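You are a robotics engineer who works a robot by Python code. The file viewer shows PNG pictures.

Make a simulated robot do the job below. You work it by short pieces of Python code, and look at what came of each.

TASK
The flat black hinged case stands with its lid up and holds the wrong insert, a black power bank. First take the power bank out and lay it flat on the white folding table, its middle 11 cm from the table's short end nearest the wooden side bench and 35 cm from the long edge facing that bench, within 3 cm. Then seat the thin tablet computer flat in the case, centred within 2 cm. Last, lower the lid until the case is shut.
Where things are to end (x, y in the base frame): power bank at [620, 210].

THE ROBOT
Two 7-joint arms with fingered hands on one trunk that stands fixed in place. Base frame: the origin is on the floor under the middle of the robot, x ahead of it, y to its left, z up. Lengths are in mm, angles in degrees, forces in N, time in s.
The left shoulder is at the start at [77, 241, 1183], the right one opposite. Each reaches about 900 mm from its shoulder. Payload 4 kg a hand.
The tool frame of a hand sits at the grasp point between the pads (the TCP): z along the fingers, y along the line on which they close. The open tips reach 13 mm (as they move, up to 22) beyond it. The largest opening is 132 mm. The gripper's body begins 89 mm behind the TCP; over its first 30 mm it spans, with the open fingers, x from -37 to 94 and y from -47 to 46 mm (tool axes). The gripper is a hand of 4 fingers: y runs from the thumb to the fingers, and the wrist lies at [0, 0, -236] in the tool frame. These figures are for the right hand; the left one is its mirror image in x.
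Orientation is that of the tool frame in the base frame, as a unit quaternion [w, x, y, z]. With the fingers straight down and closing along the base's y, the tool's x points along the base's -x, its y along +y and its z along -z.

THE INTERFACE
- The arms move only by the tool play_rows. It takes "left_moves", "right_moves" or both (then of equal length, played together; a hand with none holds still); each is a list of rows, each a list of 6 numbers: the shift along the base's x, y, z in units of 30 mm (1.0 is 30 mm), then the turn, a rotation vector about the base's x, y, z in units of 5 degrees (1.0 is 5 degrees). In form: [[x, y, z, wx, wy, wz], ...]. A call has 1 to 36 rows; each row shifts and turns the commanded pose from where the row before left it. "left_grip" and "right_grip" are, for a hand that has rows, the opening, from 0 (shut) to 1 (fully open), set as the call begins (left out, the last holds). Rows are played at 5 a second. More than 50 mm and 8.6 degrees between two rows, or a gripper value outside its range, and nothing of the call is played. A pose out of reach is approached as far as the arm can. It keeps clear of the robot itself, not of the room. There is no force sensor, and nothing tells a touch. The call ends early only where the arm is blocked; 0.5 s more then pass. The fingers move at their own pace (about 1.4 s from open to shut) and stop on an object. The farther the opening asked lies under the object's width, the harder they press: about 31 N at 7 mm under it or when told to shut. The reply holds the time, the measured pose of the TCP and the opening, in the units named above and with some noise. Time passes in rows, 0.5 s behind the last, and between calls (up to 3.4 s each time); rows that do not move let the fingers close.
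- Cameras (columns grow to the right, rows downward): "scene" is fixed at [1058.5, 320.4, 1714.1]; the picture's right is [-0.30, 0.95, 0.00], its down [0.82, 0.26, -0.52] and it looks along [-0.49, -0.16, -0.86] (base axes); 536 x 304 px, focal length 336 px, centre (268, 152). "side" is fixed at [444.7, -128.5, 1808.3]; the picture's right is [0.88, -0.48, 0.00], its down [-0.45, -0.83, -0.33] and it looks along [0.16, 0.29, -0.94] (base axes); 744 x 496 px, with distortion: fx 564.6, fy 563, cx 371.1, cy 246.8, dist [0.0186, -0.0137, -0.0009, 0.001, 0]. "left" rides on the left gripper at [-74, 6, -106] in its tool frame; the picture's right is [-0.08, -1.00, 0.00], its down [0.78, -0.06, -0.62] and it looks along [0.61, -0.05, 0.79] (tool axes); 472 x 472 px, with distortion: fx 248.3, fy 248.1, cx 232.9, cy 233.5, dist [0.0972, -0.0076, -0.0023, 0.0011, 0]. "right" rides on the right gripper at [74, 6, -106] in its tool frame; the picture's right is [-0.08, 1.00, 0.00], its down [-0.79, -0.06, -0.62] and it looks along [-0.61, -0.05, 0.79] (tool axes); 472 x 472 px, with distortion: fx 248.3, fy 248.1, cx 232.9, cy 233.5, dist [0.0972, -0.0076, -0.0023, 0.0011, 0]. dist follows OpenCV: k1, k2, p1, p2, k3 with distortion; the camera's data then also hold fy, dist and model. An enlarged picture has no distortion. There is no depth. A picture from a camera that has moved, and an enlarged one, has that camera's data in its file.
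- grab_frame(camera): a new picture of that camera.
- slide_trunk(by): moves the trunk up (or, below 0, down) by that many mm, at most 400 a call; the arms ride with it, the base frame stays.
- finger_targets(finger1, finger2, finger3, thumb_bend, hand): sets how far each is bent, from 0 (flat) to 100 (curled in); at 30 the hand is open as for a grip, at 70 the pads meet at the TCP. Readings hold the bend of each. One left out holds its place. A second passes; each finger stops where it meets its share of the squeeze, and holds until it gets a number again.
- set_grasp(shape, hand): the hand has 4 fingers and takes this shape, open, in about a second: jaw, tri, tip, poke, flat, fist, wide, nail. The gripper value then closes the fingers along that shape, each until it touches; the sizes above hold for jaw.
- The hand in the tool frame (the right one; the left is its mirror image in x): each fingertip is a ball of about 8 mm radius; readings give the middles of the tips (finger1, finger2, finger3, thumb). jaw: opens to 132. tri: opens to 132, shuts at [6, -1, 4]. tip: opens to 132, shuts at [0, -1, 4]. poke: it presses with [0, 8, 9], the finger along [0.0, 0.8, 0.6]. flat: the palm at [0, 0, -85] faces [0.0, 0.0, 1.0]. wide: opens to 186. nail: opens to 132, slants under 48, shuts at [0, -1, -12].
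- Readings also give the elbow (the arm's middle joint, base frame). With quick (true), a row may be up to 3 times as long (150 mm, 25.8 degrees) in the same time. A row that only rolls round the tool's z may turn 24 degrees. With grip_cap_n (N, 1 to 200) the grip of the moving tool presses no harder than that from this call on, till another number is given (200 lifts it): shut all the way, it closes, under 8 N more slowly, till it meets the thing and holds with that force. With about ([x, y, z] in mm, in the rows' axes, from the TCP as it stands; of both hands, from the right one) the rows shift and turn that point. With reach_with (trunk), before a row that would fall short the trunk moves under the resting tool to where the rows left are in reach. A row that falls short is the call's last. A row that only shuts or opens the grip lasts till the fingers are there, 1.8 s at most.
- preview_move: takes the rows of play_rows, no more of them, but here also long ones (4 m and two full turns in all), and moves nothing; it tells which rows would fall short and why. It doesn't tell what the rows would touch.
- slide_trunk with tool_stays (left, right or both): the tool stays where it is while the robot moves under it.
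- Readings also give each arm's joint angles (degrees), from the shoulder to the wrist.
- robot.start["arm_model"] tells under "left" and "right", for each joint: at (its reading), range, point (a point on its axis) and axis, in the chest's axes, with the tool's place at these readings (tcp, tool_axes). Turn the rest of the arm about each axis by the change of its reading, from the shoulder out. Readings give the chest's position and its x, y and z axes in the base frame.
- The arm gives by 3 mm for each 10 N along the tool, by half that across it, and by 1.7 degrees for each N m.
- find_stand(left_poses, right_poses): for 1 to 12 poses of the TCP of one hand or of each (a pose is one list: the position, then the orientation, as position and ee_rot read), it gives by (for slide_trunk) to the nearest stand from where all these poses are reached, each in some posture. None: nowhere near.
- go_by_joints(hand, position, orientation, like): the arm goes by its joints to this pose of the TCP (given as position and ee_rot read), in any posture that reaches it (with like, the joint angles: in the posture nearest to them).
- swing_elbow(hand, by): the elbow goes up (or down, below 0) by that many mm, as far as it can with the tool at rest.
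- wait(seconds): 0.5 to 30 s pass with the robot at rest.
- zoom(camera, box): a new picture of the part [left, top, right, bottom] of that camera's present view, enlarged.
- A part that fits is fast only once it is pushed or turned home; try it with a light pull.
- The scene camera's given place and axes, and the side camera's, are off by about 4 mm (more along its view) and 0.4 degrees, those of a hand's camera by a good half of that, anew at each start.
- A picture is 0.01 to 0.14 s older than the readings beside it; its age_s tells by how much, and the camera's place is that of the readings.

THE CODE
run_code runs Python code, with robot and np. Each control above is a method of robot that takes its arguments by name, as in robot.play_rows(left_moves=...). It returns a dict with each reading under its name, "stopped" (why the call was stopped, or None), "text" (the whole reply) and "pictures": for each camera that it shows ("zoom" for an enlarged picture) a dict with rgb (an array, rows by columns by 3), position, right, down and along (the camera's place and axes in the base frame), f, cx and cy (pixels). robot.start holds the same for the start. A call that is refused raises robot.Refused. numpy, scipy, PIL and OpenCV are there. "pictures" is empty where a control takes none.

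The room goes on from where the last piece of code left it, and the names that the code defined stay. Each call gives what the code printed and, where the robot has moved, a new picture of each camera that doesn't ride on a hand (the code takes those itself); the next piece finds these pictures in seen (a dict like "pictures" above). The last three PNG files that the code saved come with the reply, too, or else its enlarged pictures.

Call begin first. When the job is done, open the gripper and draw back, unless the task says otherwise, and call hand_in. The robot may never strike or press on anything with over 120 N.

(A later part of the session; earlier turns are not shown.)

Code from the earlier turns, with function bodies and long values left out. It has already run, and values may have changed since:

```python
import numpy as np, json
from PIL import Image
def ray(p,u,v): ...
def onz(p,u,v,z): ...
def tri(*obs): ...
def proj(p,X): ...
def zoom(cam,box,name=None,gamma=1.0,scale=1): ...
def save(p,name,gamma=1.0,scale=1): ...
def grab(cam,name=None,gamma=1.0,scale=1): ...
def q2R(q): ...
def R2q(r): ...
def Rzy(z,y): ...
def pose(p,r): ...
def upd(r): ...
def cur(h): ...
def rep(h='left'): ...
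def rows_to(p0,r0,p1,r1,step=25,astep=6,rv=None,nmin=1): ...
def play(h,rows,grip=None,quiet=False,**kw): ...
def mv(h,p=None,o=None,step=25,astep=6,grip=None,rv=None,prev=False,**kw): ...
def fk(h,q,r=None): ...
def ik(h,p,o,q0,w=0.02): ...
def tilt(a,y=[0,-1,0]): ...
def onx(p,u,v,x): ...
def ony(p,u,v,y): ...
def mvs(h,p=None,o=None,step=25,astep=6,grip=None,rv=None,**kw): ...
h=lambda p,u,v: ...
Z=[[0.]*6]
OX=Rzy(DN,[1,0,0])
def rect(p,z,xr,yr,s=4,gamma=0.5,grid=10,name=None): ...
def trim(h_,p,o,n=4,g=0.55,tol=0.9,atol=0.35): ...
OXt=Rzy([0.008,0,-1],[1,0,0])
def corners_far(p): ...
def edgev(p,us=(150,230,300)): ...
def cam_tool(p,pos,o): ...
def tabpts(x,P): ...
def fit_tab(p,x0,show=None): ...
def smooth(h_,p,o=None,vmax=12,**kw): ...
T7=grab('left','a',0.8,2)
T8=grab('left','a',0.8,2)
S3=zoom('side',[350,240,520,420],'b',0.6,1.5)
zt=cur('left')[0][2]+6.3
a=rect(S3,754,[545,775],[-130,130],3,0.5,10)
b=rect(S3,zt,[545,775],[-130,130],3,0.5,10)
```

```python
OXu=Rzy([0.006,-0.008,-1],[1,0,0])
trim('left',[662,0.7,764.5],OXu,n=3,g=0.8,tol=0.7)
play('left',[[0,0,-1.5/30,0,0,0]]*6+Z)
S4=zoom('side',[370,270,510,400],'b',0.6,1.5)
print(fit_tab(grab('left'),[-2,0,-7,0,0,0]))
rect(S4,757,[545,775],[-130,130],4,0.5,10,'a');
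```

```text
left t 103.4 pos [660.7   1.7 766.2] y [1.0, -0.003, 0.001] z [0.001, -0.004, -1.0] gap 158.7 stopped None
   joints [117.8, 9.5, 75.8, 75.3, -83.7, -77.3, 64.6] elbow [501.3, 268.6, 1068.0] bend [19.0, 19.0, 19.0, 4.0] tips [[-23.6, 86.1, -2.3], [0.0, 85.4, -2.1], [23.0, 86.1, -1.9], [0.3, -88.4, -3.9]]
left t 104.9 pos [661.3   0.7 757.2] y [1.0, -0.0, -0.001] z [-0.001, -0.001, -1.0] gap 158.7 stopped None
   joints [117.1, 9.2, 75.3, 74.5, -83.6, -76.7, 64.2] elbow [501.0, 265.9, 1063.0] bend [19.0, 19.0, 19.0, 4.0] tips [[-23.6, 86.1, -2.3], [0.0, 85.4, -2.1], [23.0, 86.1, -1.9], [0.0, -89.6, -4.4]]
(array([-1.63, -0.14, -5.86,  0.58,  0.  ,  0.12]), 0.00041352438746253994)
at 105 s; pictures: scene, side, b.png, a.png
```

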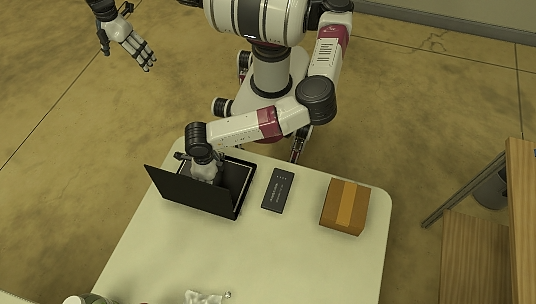

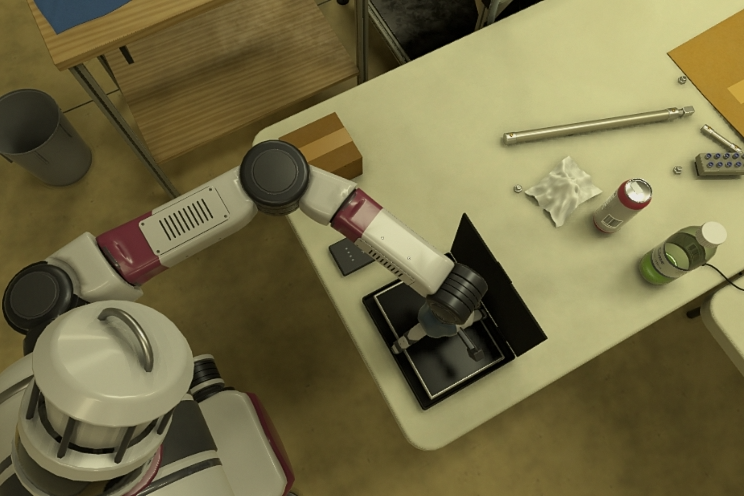

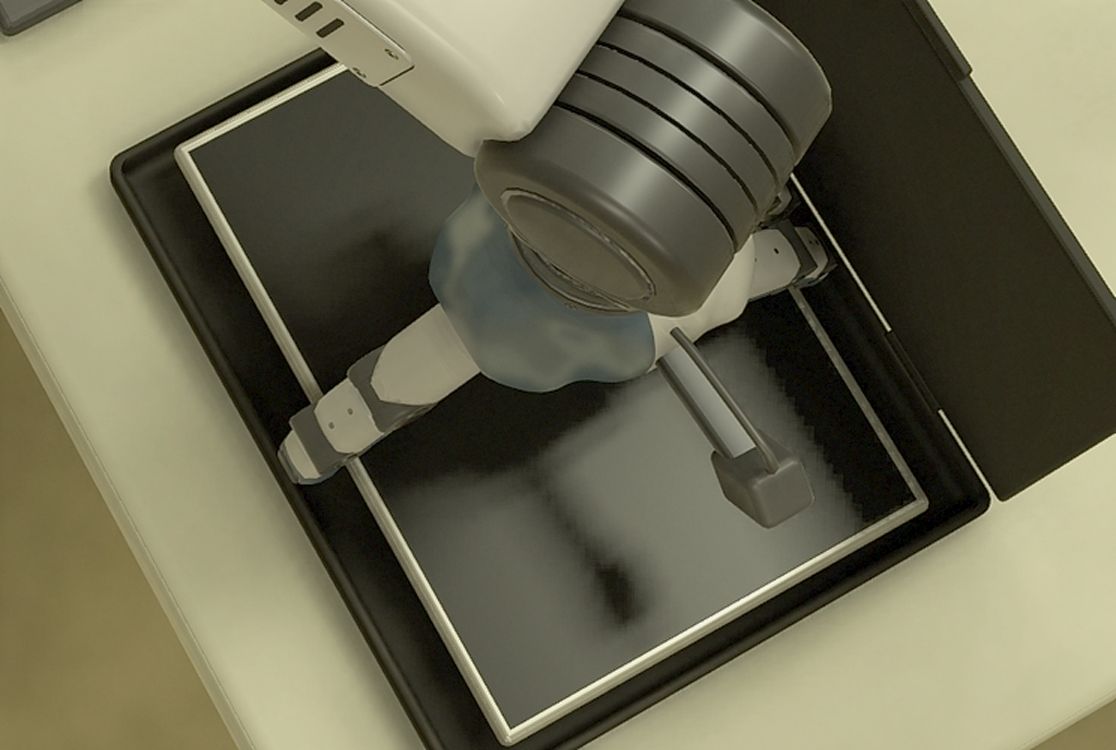

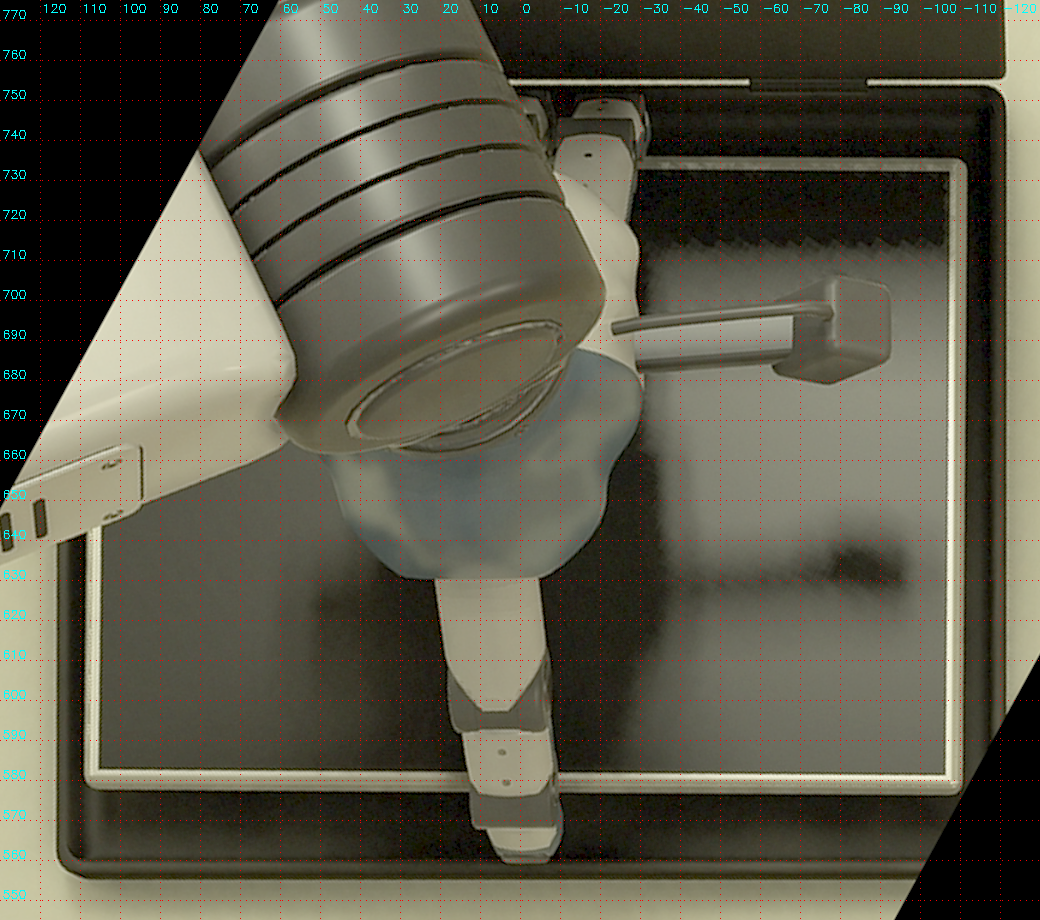

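```python
play('left',[[0.4/30,0,-1.2/30,0,0,0]]*3+[[0,0,-1.1/30,0,0,0]]*4+Z)
S5=zoom('side',[370,270,510,400],'b',0.6,1.5)
T9=grab('left','c',0.6,2);print(fit_tab(T9,[-2,0,-6,0,0,0]))
rect(S5,754,[545,775],[-130,130],4,0.5,10,'a');
```

```text
left t 106.9 pos [661.9   0.  752.9] y [0.999, -0.006, -0.033] z [-0.033, -0.004, -0.999] gap 156.5 stopped None
   joints [115.4, 8.5, 76.8, 71.8, -83.3, -78.5, 62.0] elbow [497.4, 261.5, 1055.1] bend [20.0, 20.0, 20.0, 5.0] tips [[-23.3, 84.7, -0.9], [0.2, 85.7, -2.2], [22.7, 85.6, -2.5], [0.0, -89.6, -4.4]]
(array([ 2.67, -3.89, -5.84, -2.27, -0.24,  0.07]), 0.017658133955782467)
at 107 s; pictures: scene, side, b.png, c.png, a.png
```

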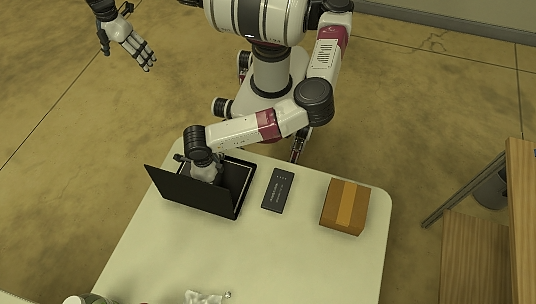

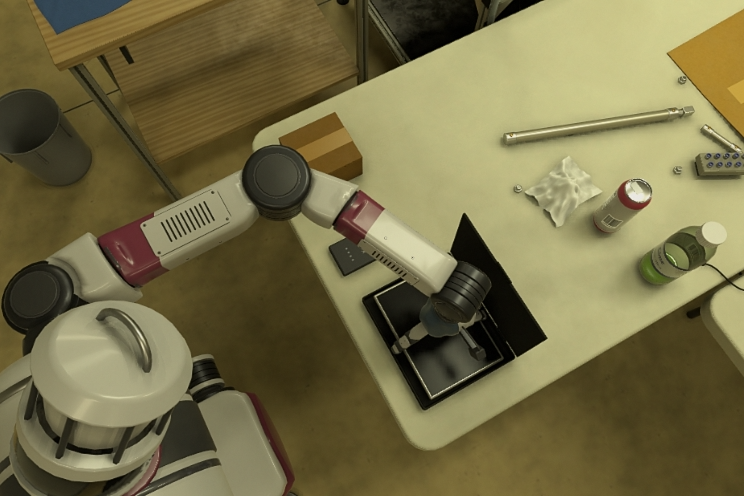

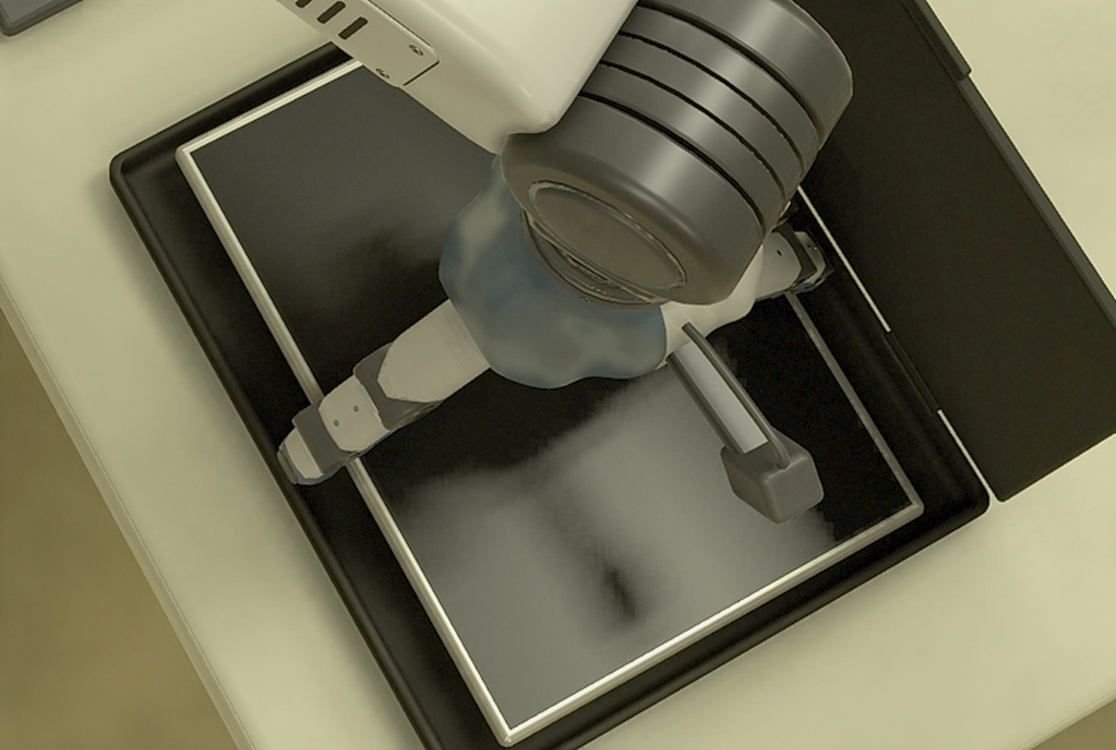

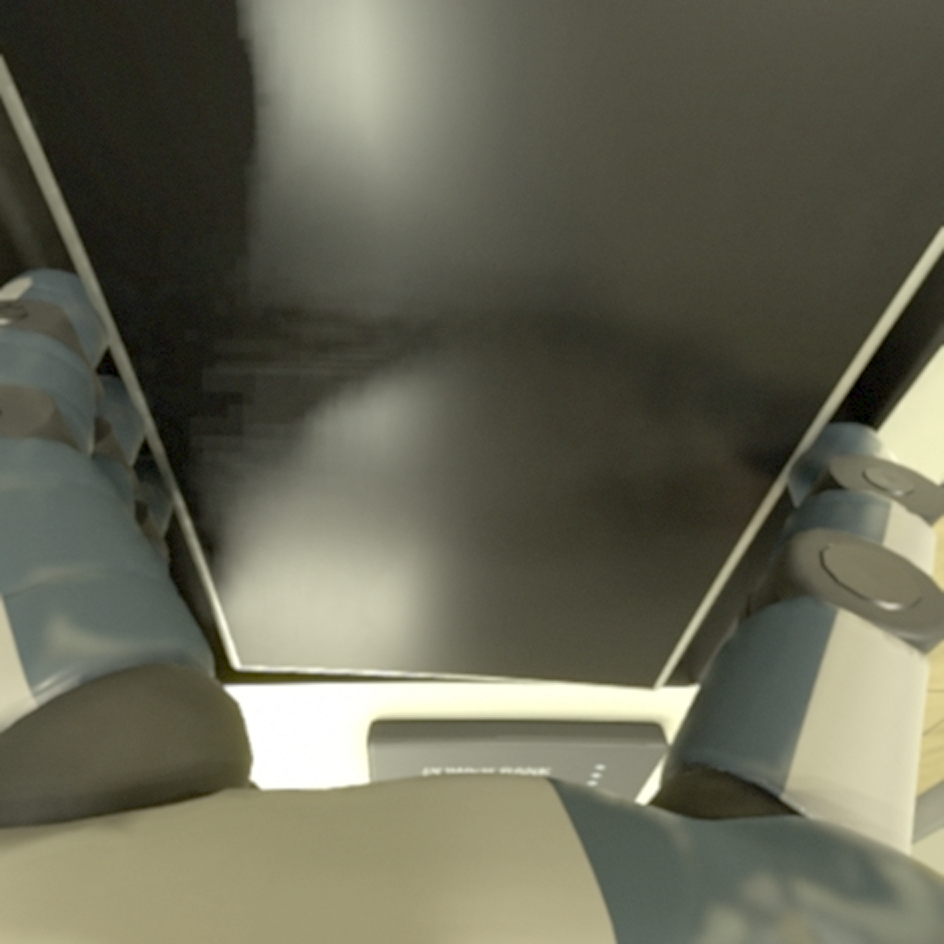

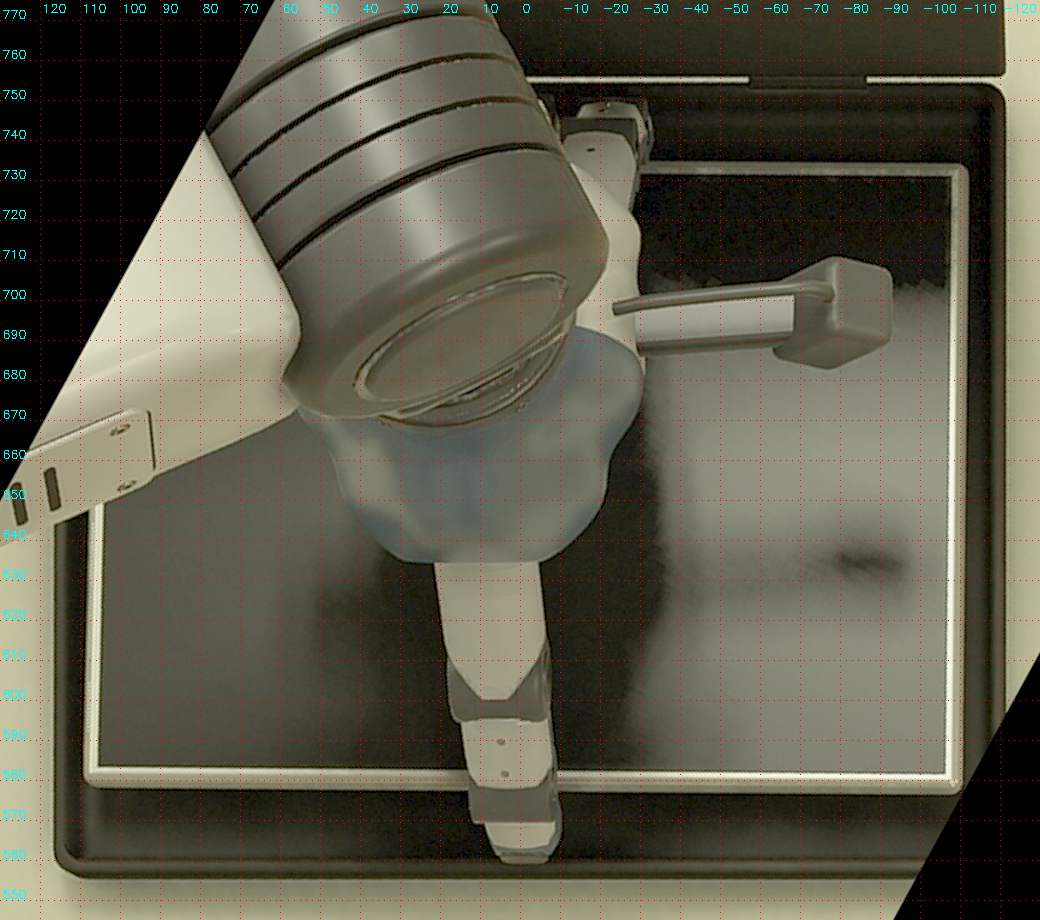

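```python
play('left',[[0,0,6/4/30,0,2.3/4/5,0]]*4+Z)
play('left',[[0.8/30,0,0,0,0,0]]*3+Z)
S6=zoom('side',[370,270,510,400],'b',0.6,1.5)
T10=grab('left','c',0.6,2)
rect(S6,754,[545,775],[-130,130],4,0.5,10,'a');
```

```text
left t 108.2 pos [662.5   1.8 755. ] y [1.0, -0.006, -0.03] z [-0.03, -0.004, -1.0] gap 157.1 stopped None
   joints [115.8, 8.8, 76.7, 72.3, -83.2, -78.4, 62.2] elbow [500.9, 265.1, 1054.5] bend [19.0, 19.0, 19.0, 7.0] tips [[-23.1, 86.0, -1.9], [0.0, 85.9, -1.7], [22.8, 86.3, -1.7], [0.4, -88.1, -4.0]]
left t 109.1 pos [665.1   1.9 754.8] y [0.999, -0.006, -0.031] z [-0.031, -0.006, -0.999] gap 156.8 stopped None
   joints [115.7, 8.4, 76.6, 71.3, -83.0, -78.4, 61.5] elbow [499.7, 263.4, 1055.6] bend [19.0, 19.0, 19.0, 7.0] tips [[-23.1, 86.0, -1.9], [0.0, 85.9, -1.7], [22.8, 86.3, -1.7], [0.4, -88.1, -4.0]]
at 109 s; pictures: scene, side, b.png, c.png, a.png
```

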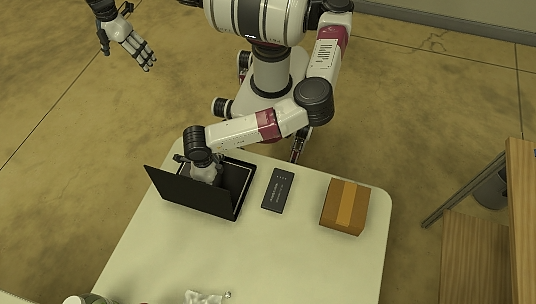

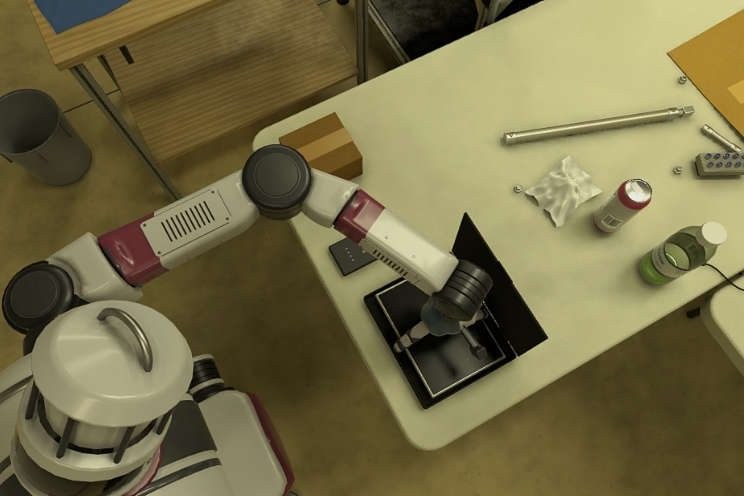

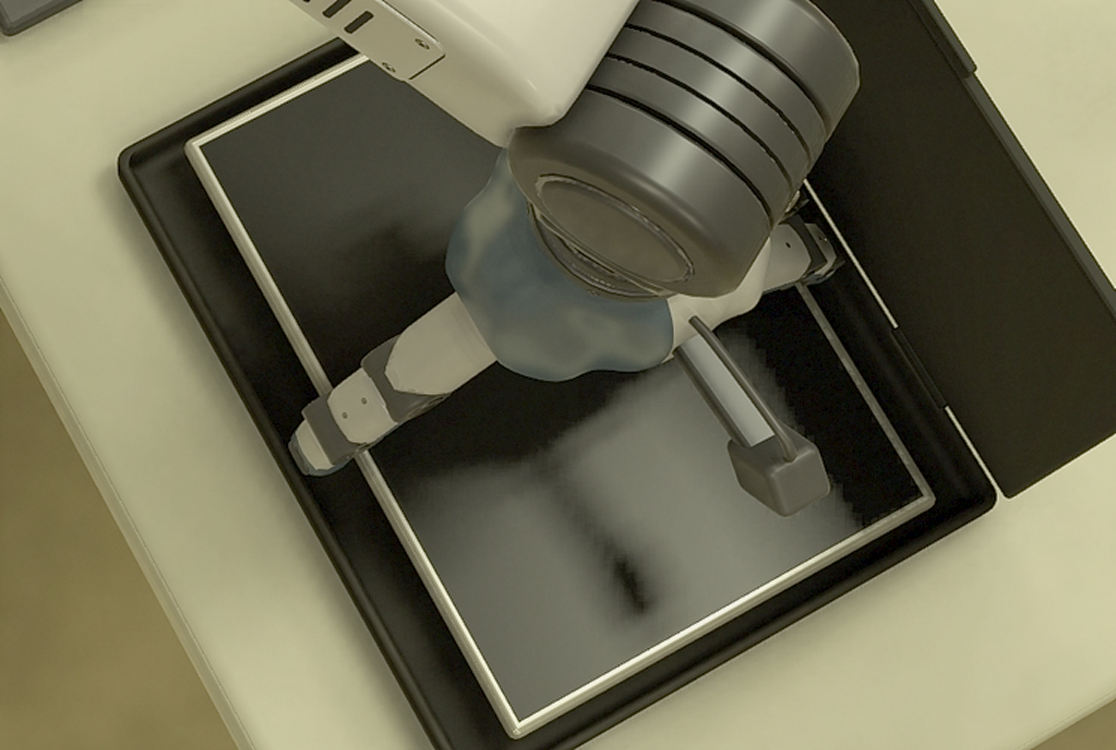

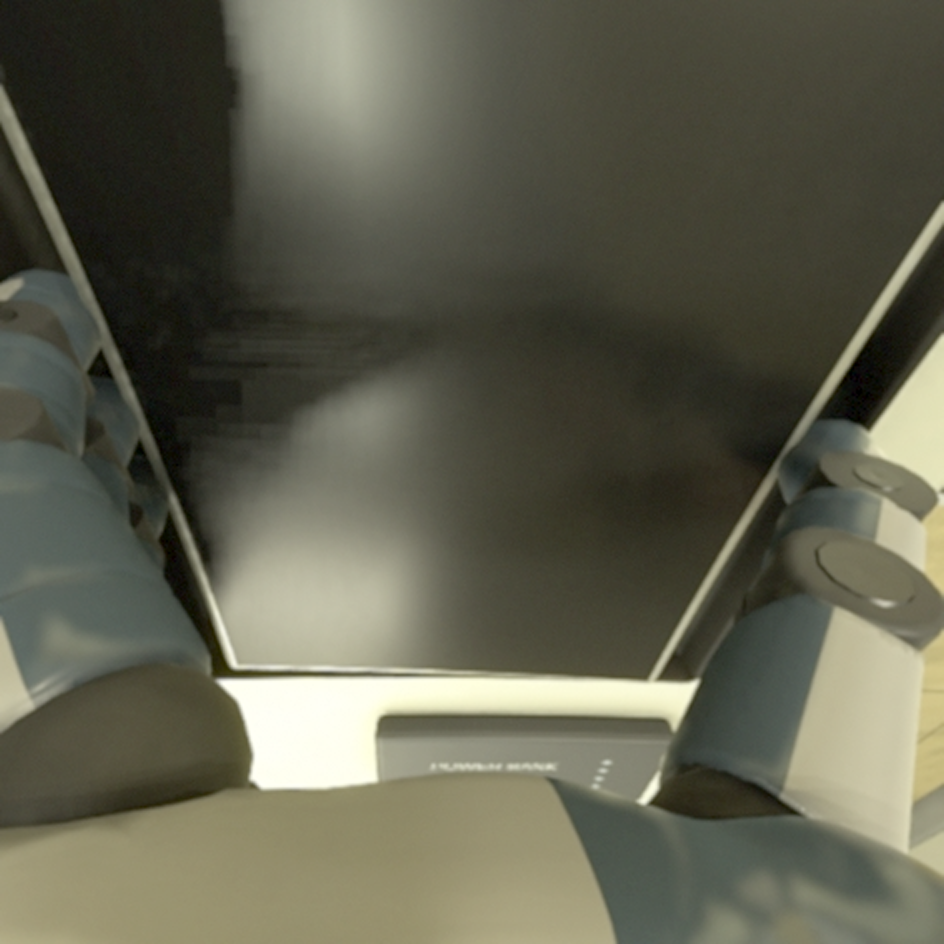

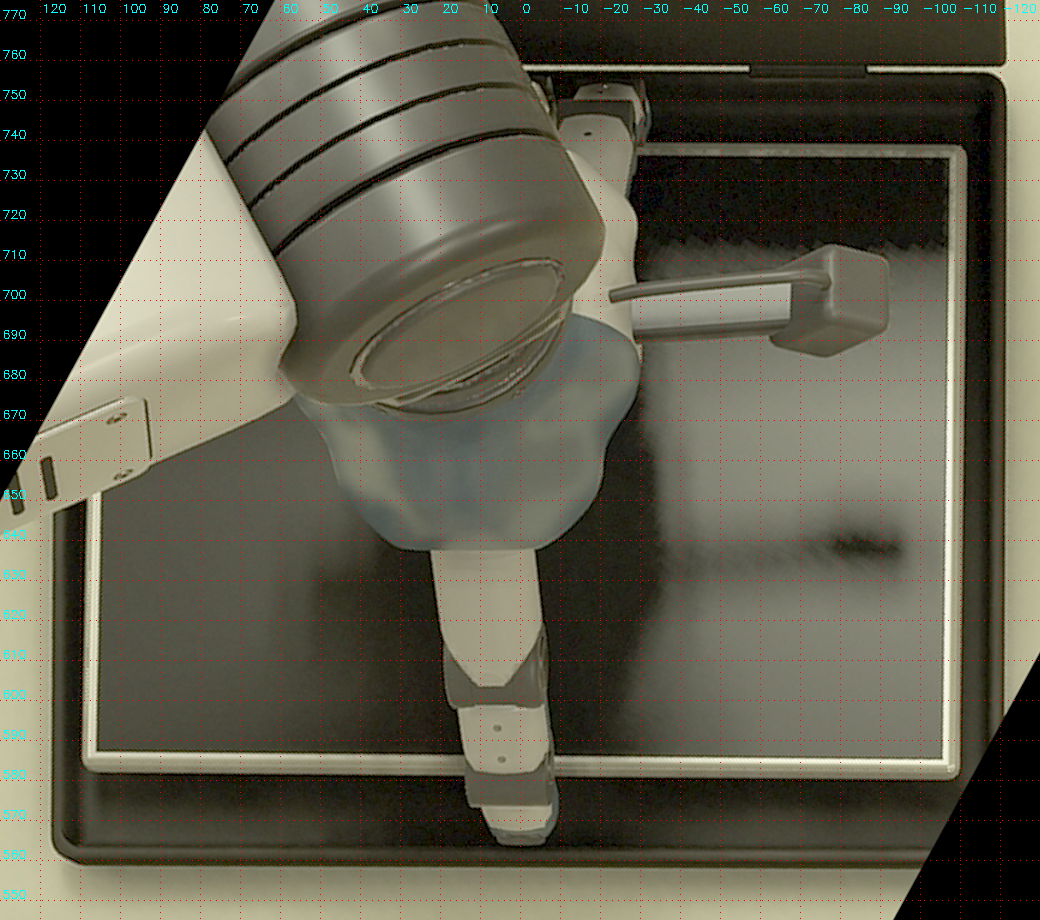

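```python
print(fit_tab(T10,[-2,0,-4,1.5,0,0]))
play('left',[[0,0,-5/6/30,0,-2.0/6/5,0]]*6+Z)
S7=zoom('side',[370,270,510,400],'b',0.6,1.5)
T11=grab('left','c',0.6,2);print(fit_tab(T11,[-2,0,-4,1.5,0,0]))
rect(S7,754,[545,775],[-130,130],4,0.5,10,'a');
```

```text
(array([ 2.3 , -1.61, -4.68, -2.14, -0.62,  0.08]), 0.050194726172094875)
left t 110.9 pos [665.2   0.2 749.2] y [1.0, -0.006, -0.003] z [-0.003, -0.008, -1.0] gap 156.5 stopped None
   joints [115.8, 8.9, 75.7, 73.2, -84.6, -76.4, 63.2] elbow [499.7, 264.1, 1053.6] bend [19.0, 19.0, 19.0, 7.0] tips [[-23.1, 86.0, -1.9], [0.0, 85.9, -1.7], [22.8, 86.3, -1.7], [0.5, -87.4, -4.4]]
(array([-2.22,  0.15, -3.41, -0.94, -0.3 ,  0.09]), 0.002079911524952563)
at 111 s; pictures: scene, side, b.png, c.png, a.png
```

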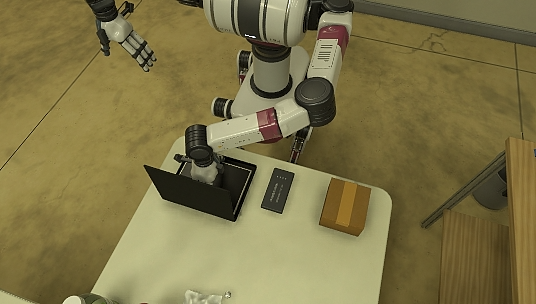

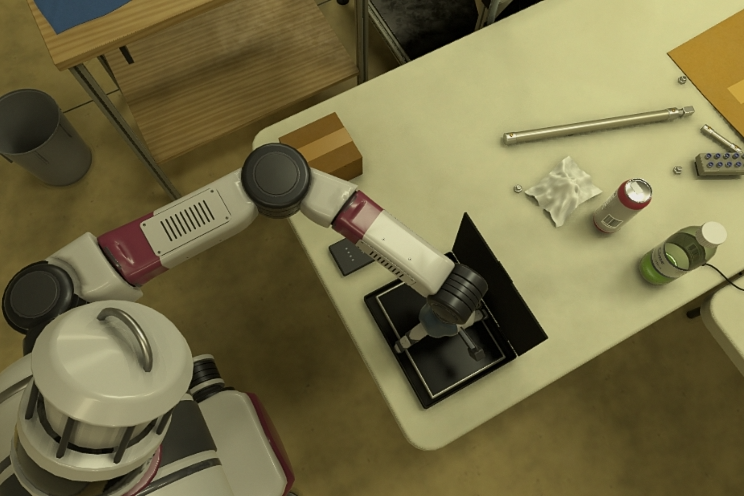

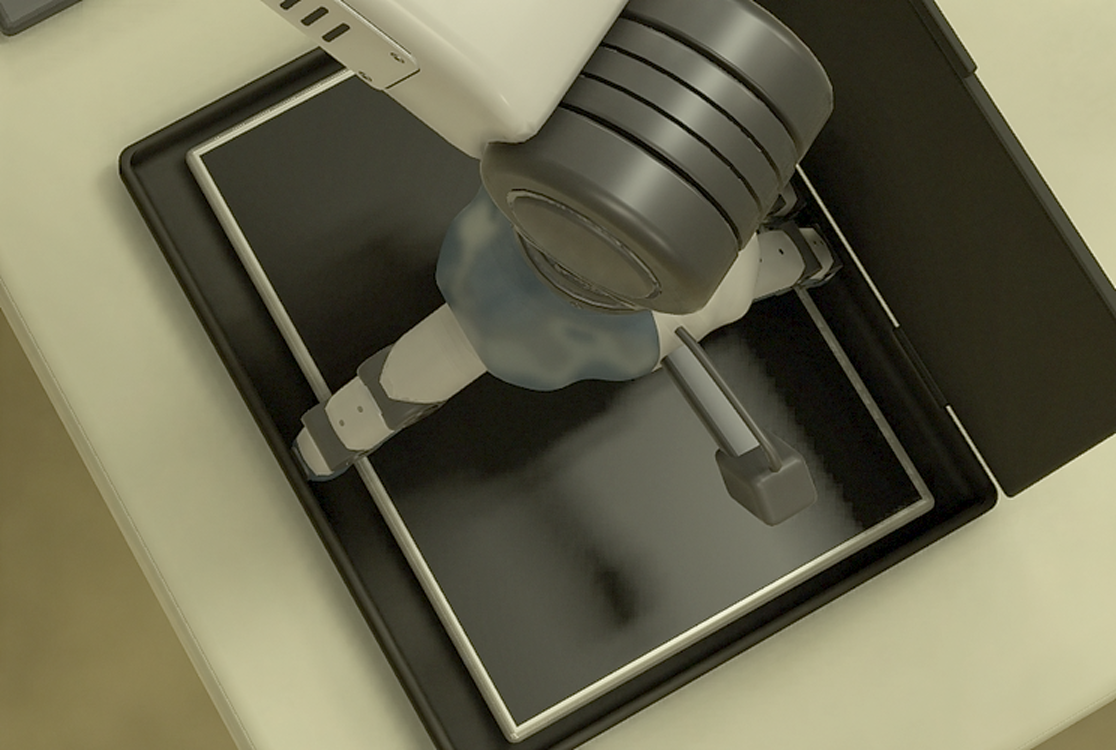

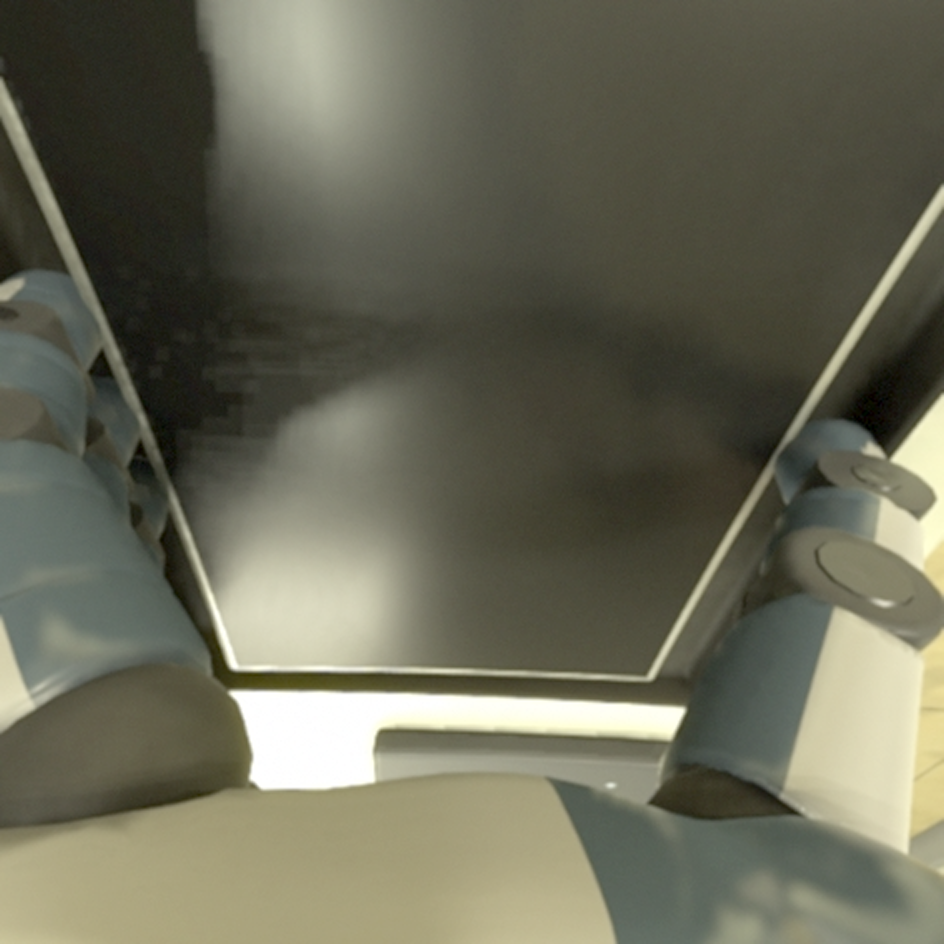

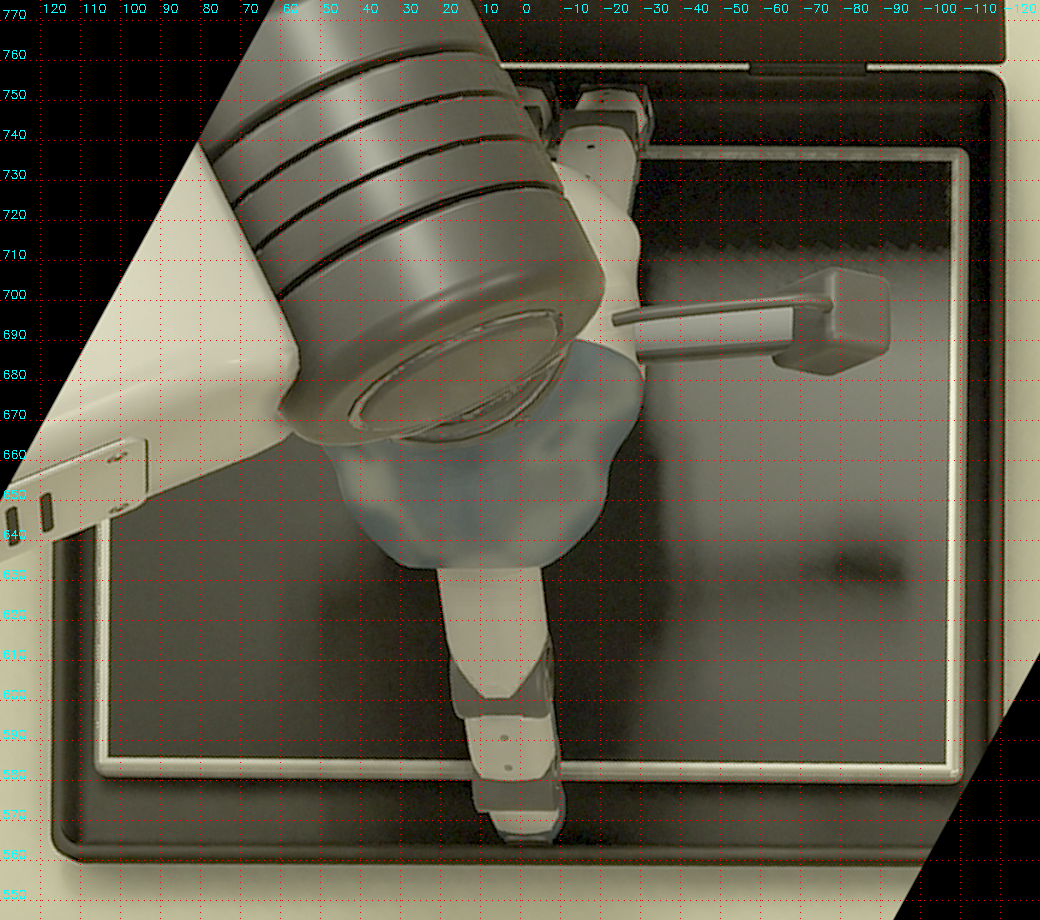

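```python
play('left',Z*4,grip=0.853,grip_cap_n=6)
play('left',Z*3)
S8=zoom('side',[370,270,510,400],'b',0.6,1.5)
T12=grab('left','c',0.6,2);print(fit_tab(T12,[-2,0,-2,0,0,0]))
```

```text
left t 112.2 pos [664.9   0.2 749.1] y [1.0, -0.006, -0.003] z [-0.003, -0.008, -1.0] gap 159.0 stopped None
   joints [115.7, 8.9, 75.7, 73.2, -84.6, -76.4, 63.2] elbow [499.7, 264.1, 1053.6] bend [18.0, 18.0, 18.0, 6.0] tips [[-22.9, 87.2, -1.9], [0.1, 87.0, -3.2], [22.9, 87.2, -3.4], [0.0, -87.6, -5.2]]
left t 112.9 pos [664.9   0.3 749.1] y [1.0, -0.006, -0.003] z [-0.003, -0.008, -1.0] gap 159.3 stopped None
   joints [115.8, 8.9, 75.7, 73.2, -84.5, -76.4, 63.2] elbow [499.7, 264.1, 1053.6] bend [18.0, 18.0, 18.0, 6.0] tips [[-22.9, 87.2, -1.9], [0.1, 87.0, -3.2], [22.9, 87.2, -3.4], [0.0, -87.6, -5.2]]
(array([-2.15,  0.37, -1.77, -0.24,  0.08,  0.07]), 0.005771696045909292)
at 113 s; pictures: scene, side, b.png, c.png
```

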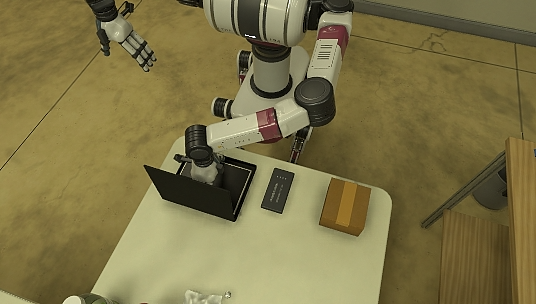

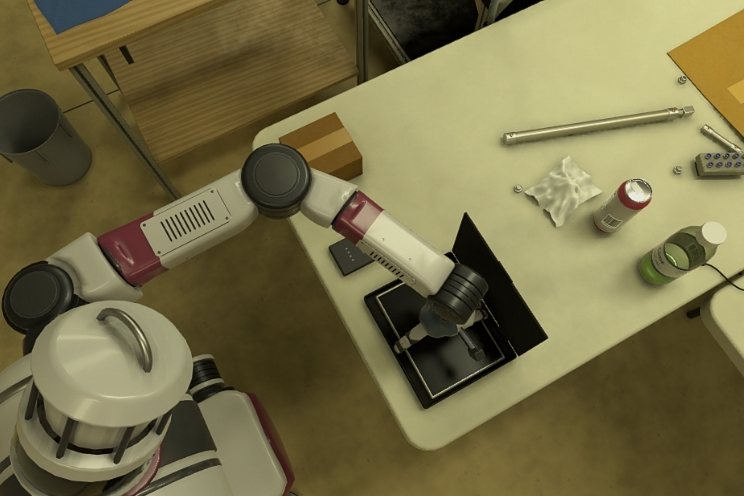

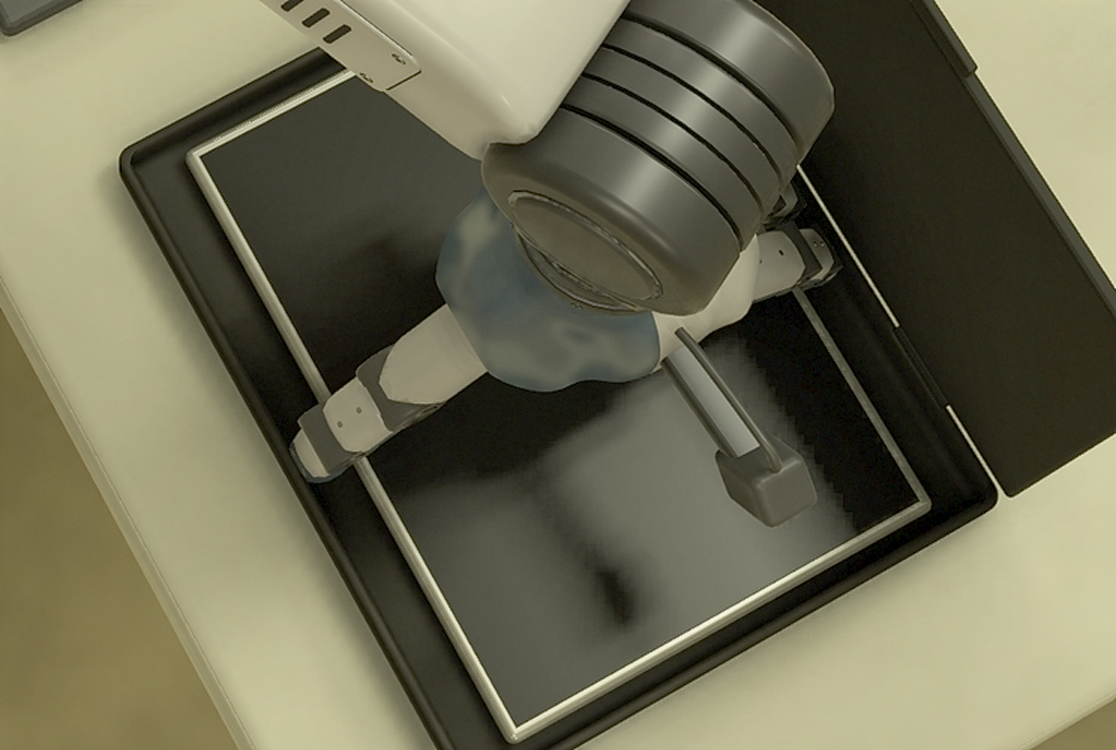

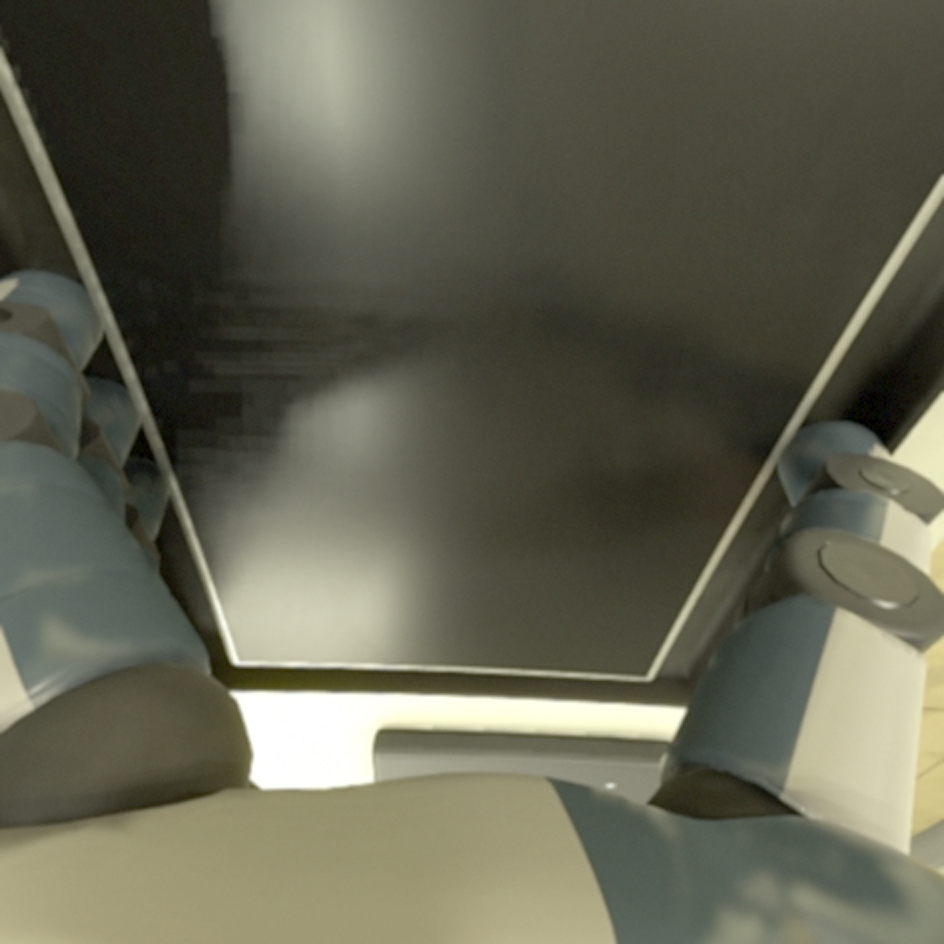

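```python
play('left',[[0,0,1/30,0,0,0]]*6+Z)
S9=zoom('side',[370,270,510,400],'b',0.6,1.5)
T13=grab('left','c',0.6,2);print(fit_tab(T13,[-2,0,4,0,0,0]))
```

```text
left t 114.8 pos [663.5   1.1 755.3] y [1.0, -0.006, -0.001] z [-0.001, -0.007, -1.0] gap 158.9 stopped None
   joints [116.4, 9.0, 75.8, 73.6, -84.1, -76.8, 63.4] elbow [501.6, 265.8, 1060.2] bend [18.0, 18.0, 18.0, 6.0] tips [[-22.9, 86.7, -2.6], [0.0, 87.2, -1.4], [22.9, 87.2, -3.4], [0.0, -87.6, -5.2]]
(array([-1.72,  0.71,  4.91, -0.22,  0.04,  0.12]), 0.00880108690786412)
at 115 s; pictures: scene, side, b.png, c.png
```

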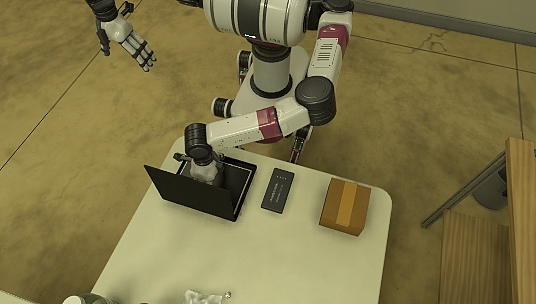

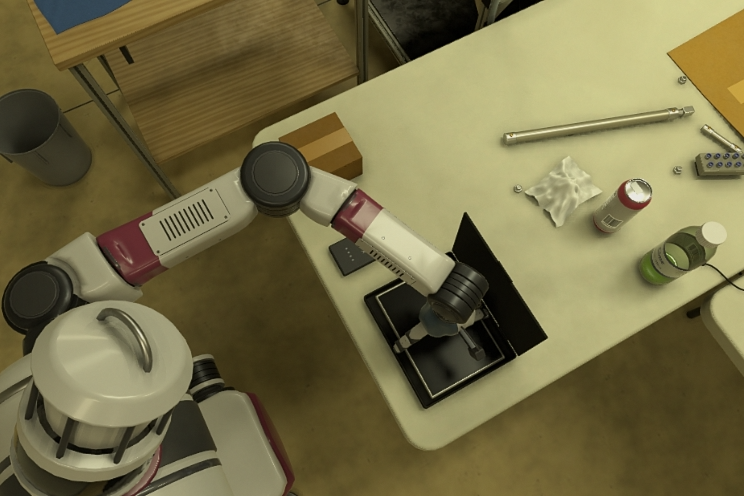

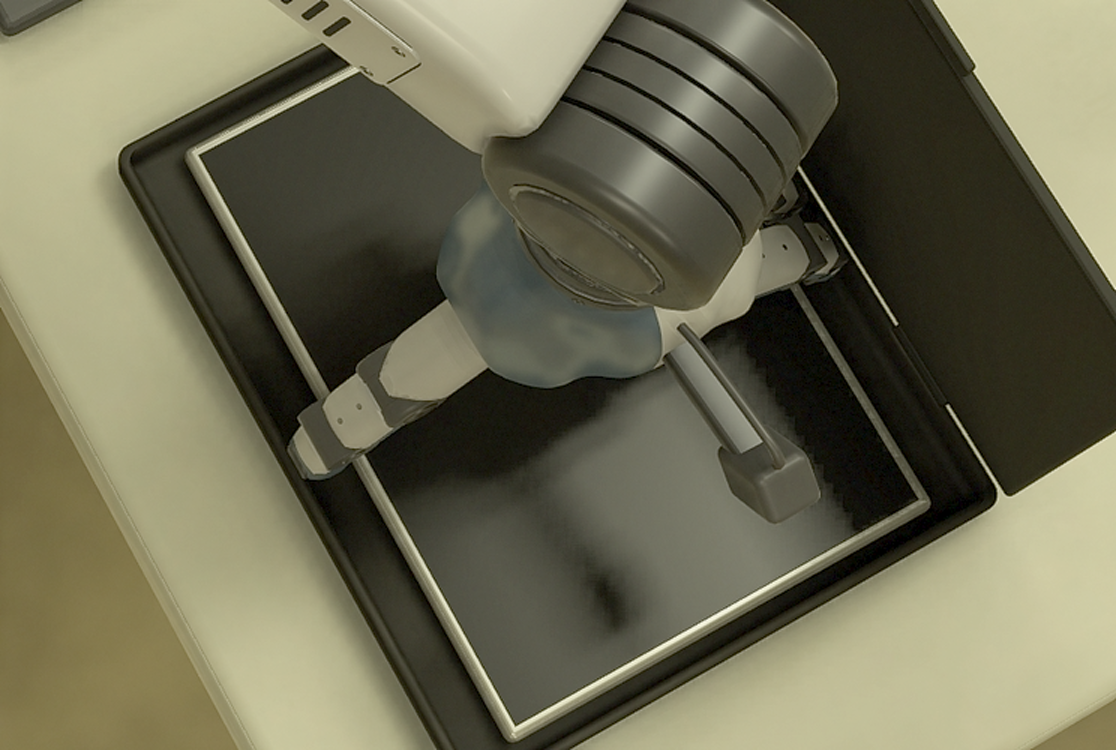

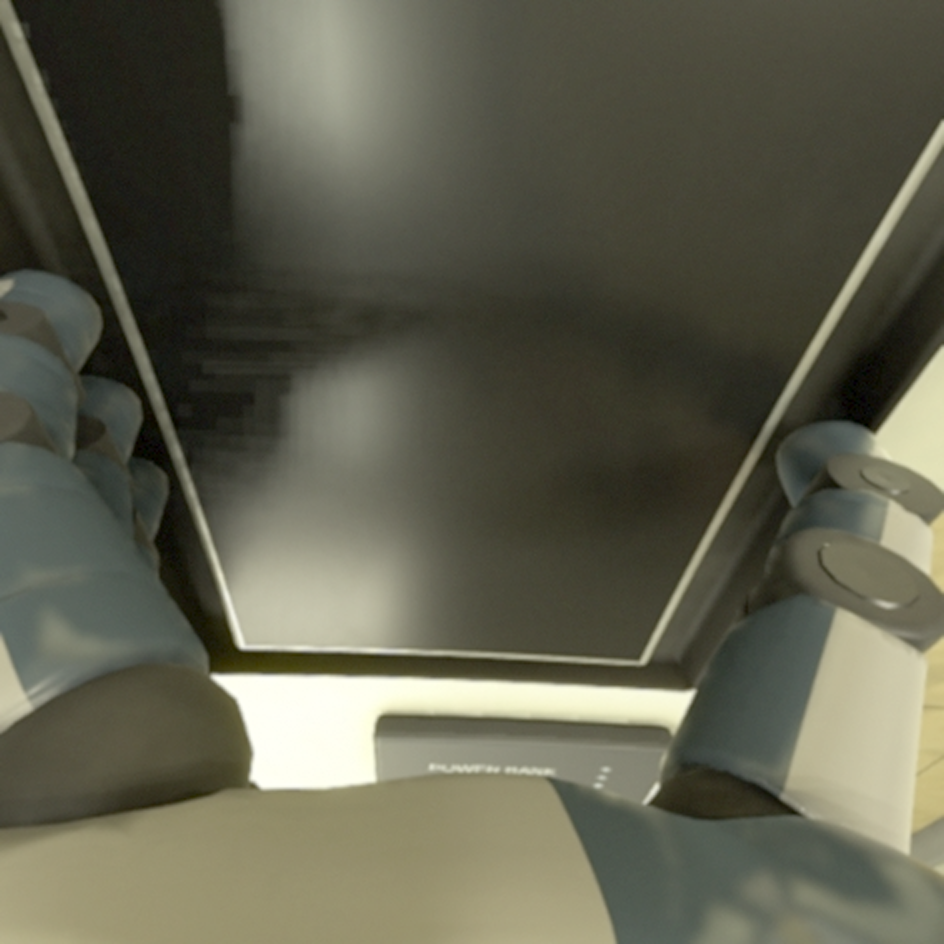

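```python
play('left',[[-0.3/30,0,2/30,0,0,0]]*4+[[-2/30,0,5/30,0,0,0]]*3)
smooth('left',[620,20,880],OX,vmax=20)
smooth('left',[590,200,980],OX,vmax=25)
r=upd(robot.set_grasp(shape='jaw',hand='left'))
S10=zoom('side',[350,240,520,420],'b',0.6,1.5)
rect(S10,752.5,[545,775],[-130,130],4,0.5,10,'a');
S11=zoom('scene',[135,135,270,230],'c',0.6,2)
```

```text
left t 116.6 pos [656.7  -0.7 780. ] y [1.0, -0.006, -0.001] z [-0.001, -0.007, -1.0] gap 158.1 stopped None
   joints [118.4, 10.1, 77.4, 76.4, -83.5, -78.8, 65.0] elbow [499.6, 272.7, 1067.1] bend [18.0, 18.0, 18.0, 9.0] tips [[-22.9, 86.7, -2.6], [0.1, 87.8, -2.5], [22.9, 87.2, -3.4], [-0.4, -89.2, -5.5]]
left t 118.6 pos [620.3  20.  878.8] y [1.0, 0.006, 0.0] z [0.0, 0.0, -1.0] gap 158.1 stopped None
   joints [128.4, 16.3, 81.6, 88.2, -76.8, -86.0, 70.7] elbow [486.7, 307.2, 1131.5] bend [18.0, 18.0, 18.0, 9.0] tips [[-22.9, 86.7, -2.6], [0.1, 87.8, -2.5], [22.9, 87.2, -3.4], [-0.4, -89.2, -5.5]]
left t 121.6 pos [589.1 202.5 979.5] y [1.0, -0.006, 0.001] z [0.001, -0.004, -1.0] gap 158.1 stopped None
   joints [138.8, 43.6, 85.3, 102.2, -70.6, -97.7, 58.9] elbow [404.5, 457.9, 1164.2] bend [18.0, 18.0, 18.0, 9.0] tips [[-22.9, 86.7, -2.6], [0.1, 87.8, -2.5], [22.9, 87.2, -3.4], [-0.4, -89.2, -5.5]]
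at 122 s; pictures: scene, side, b.png, a.png, c.png
```

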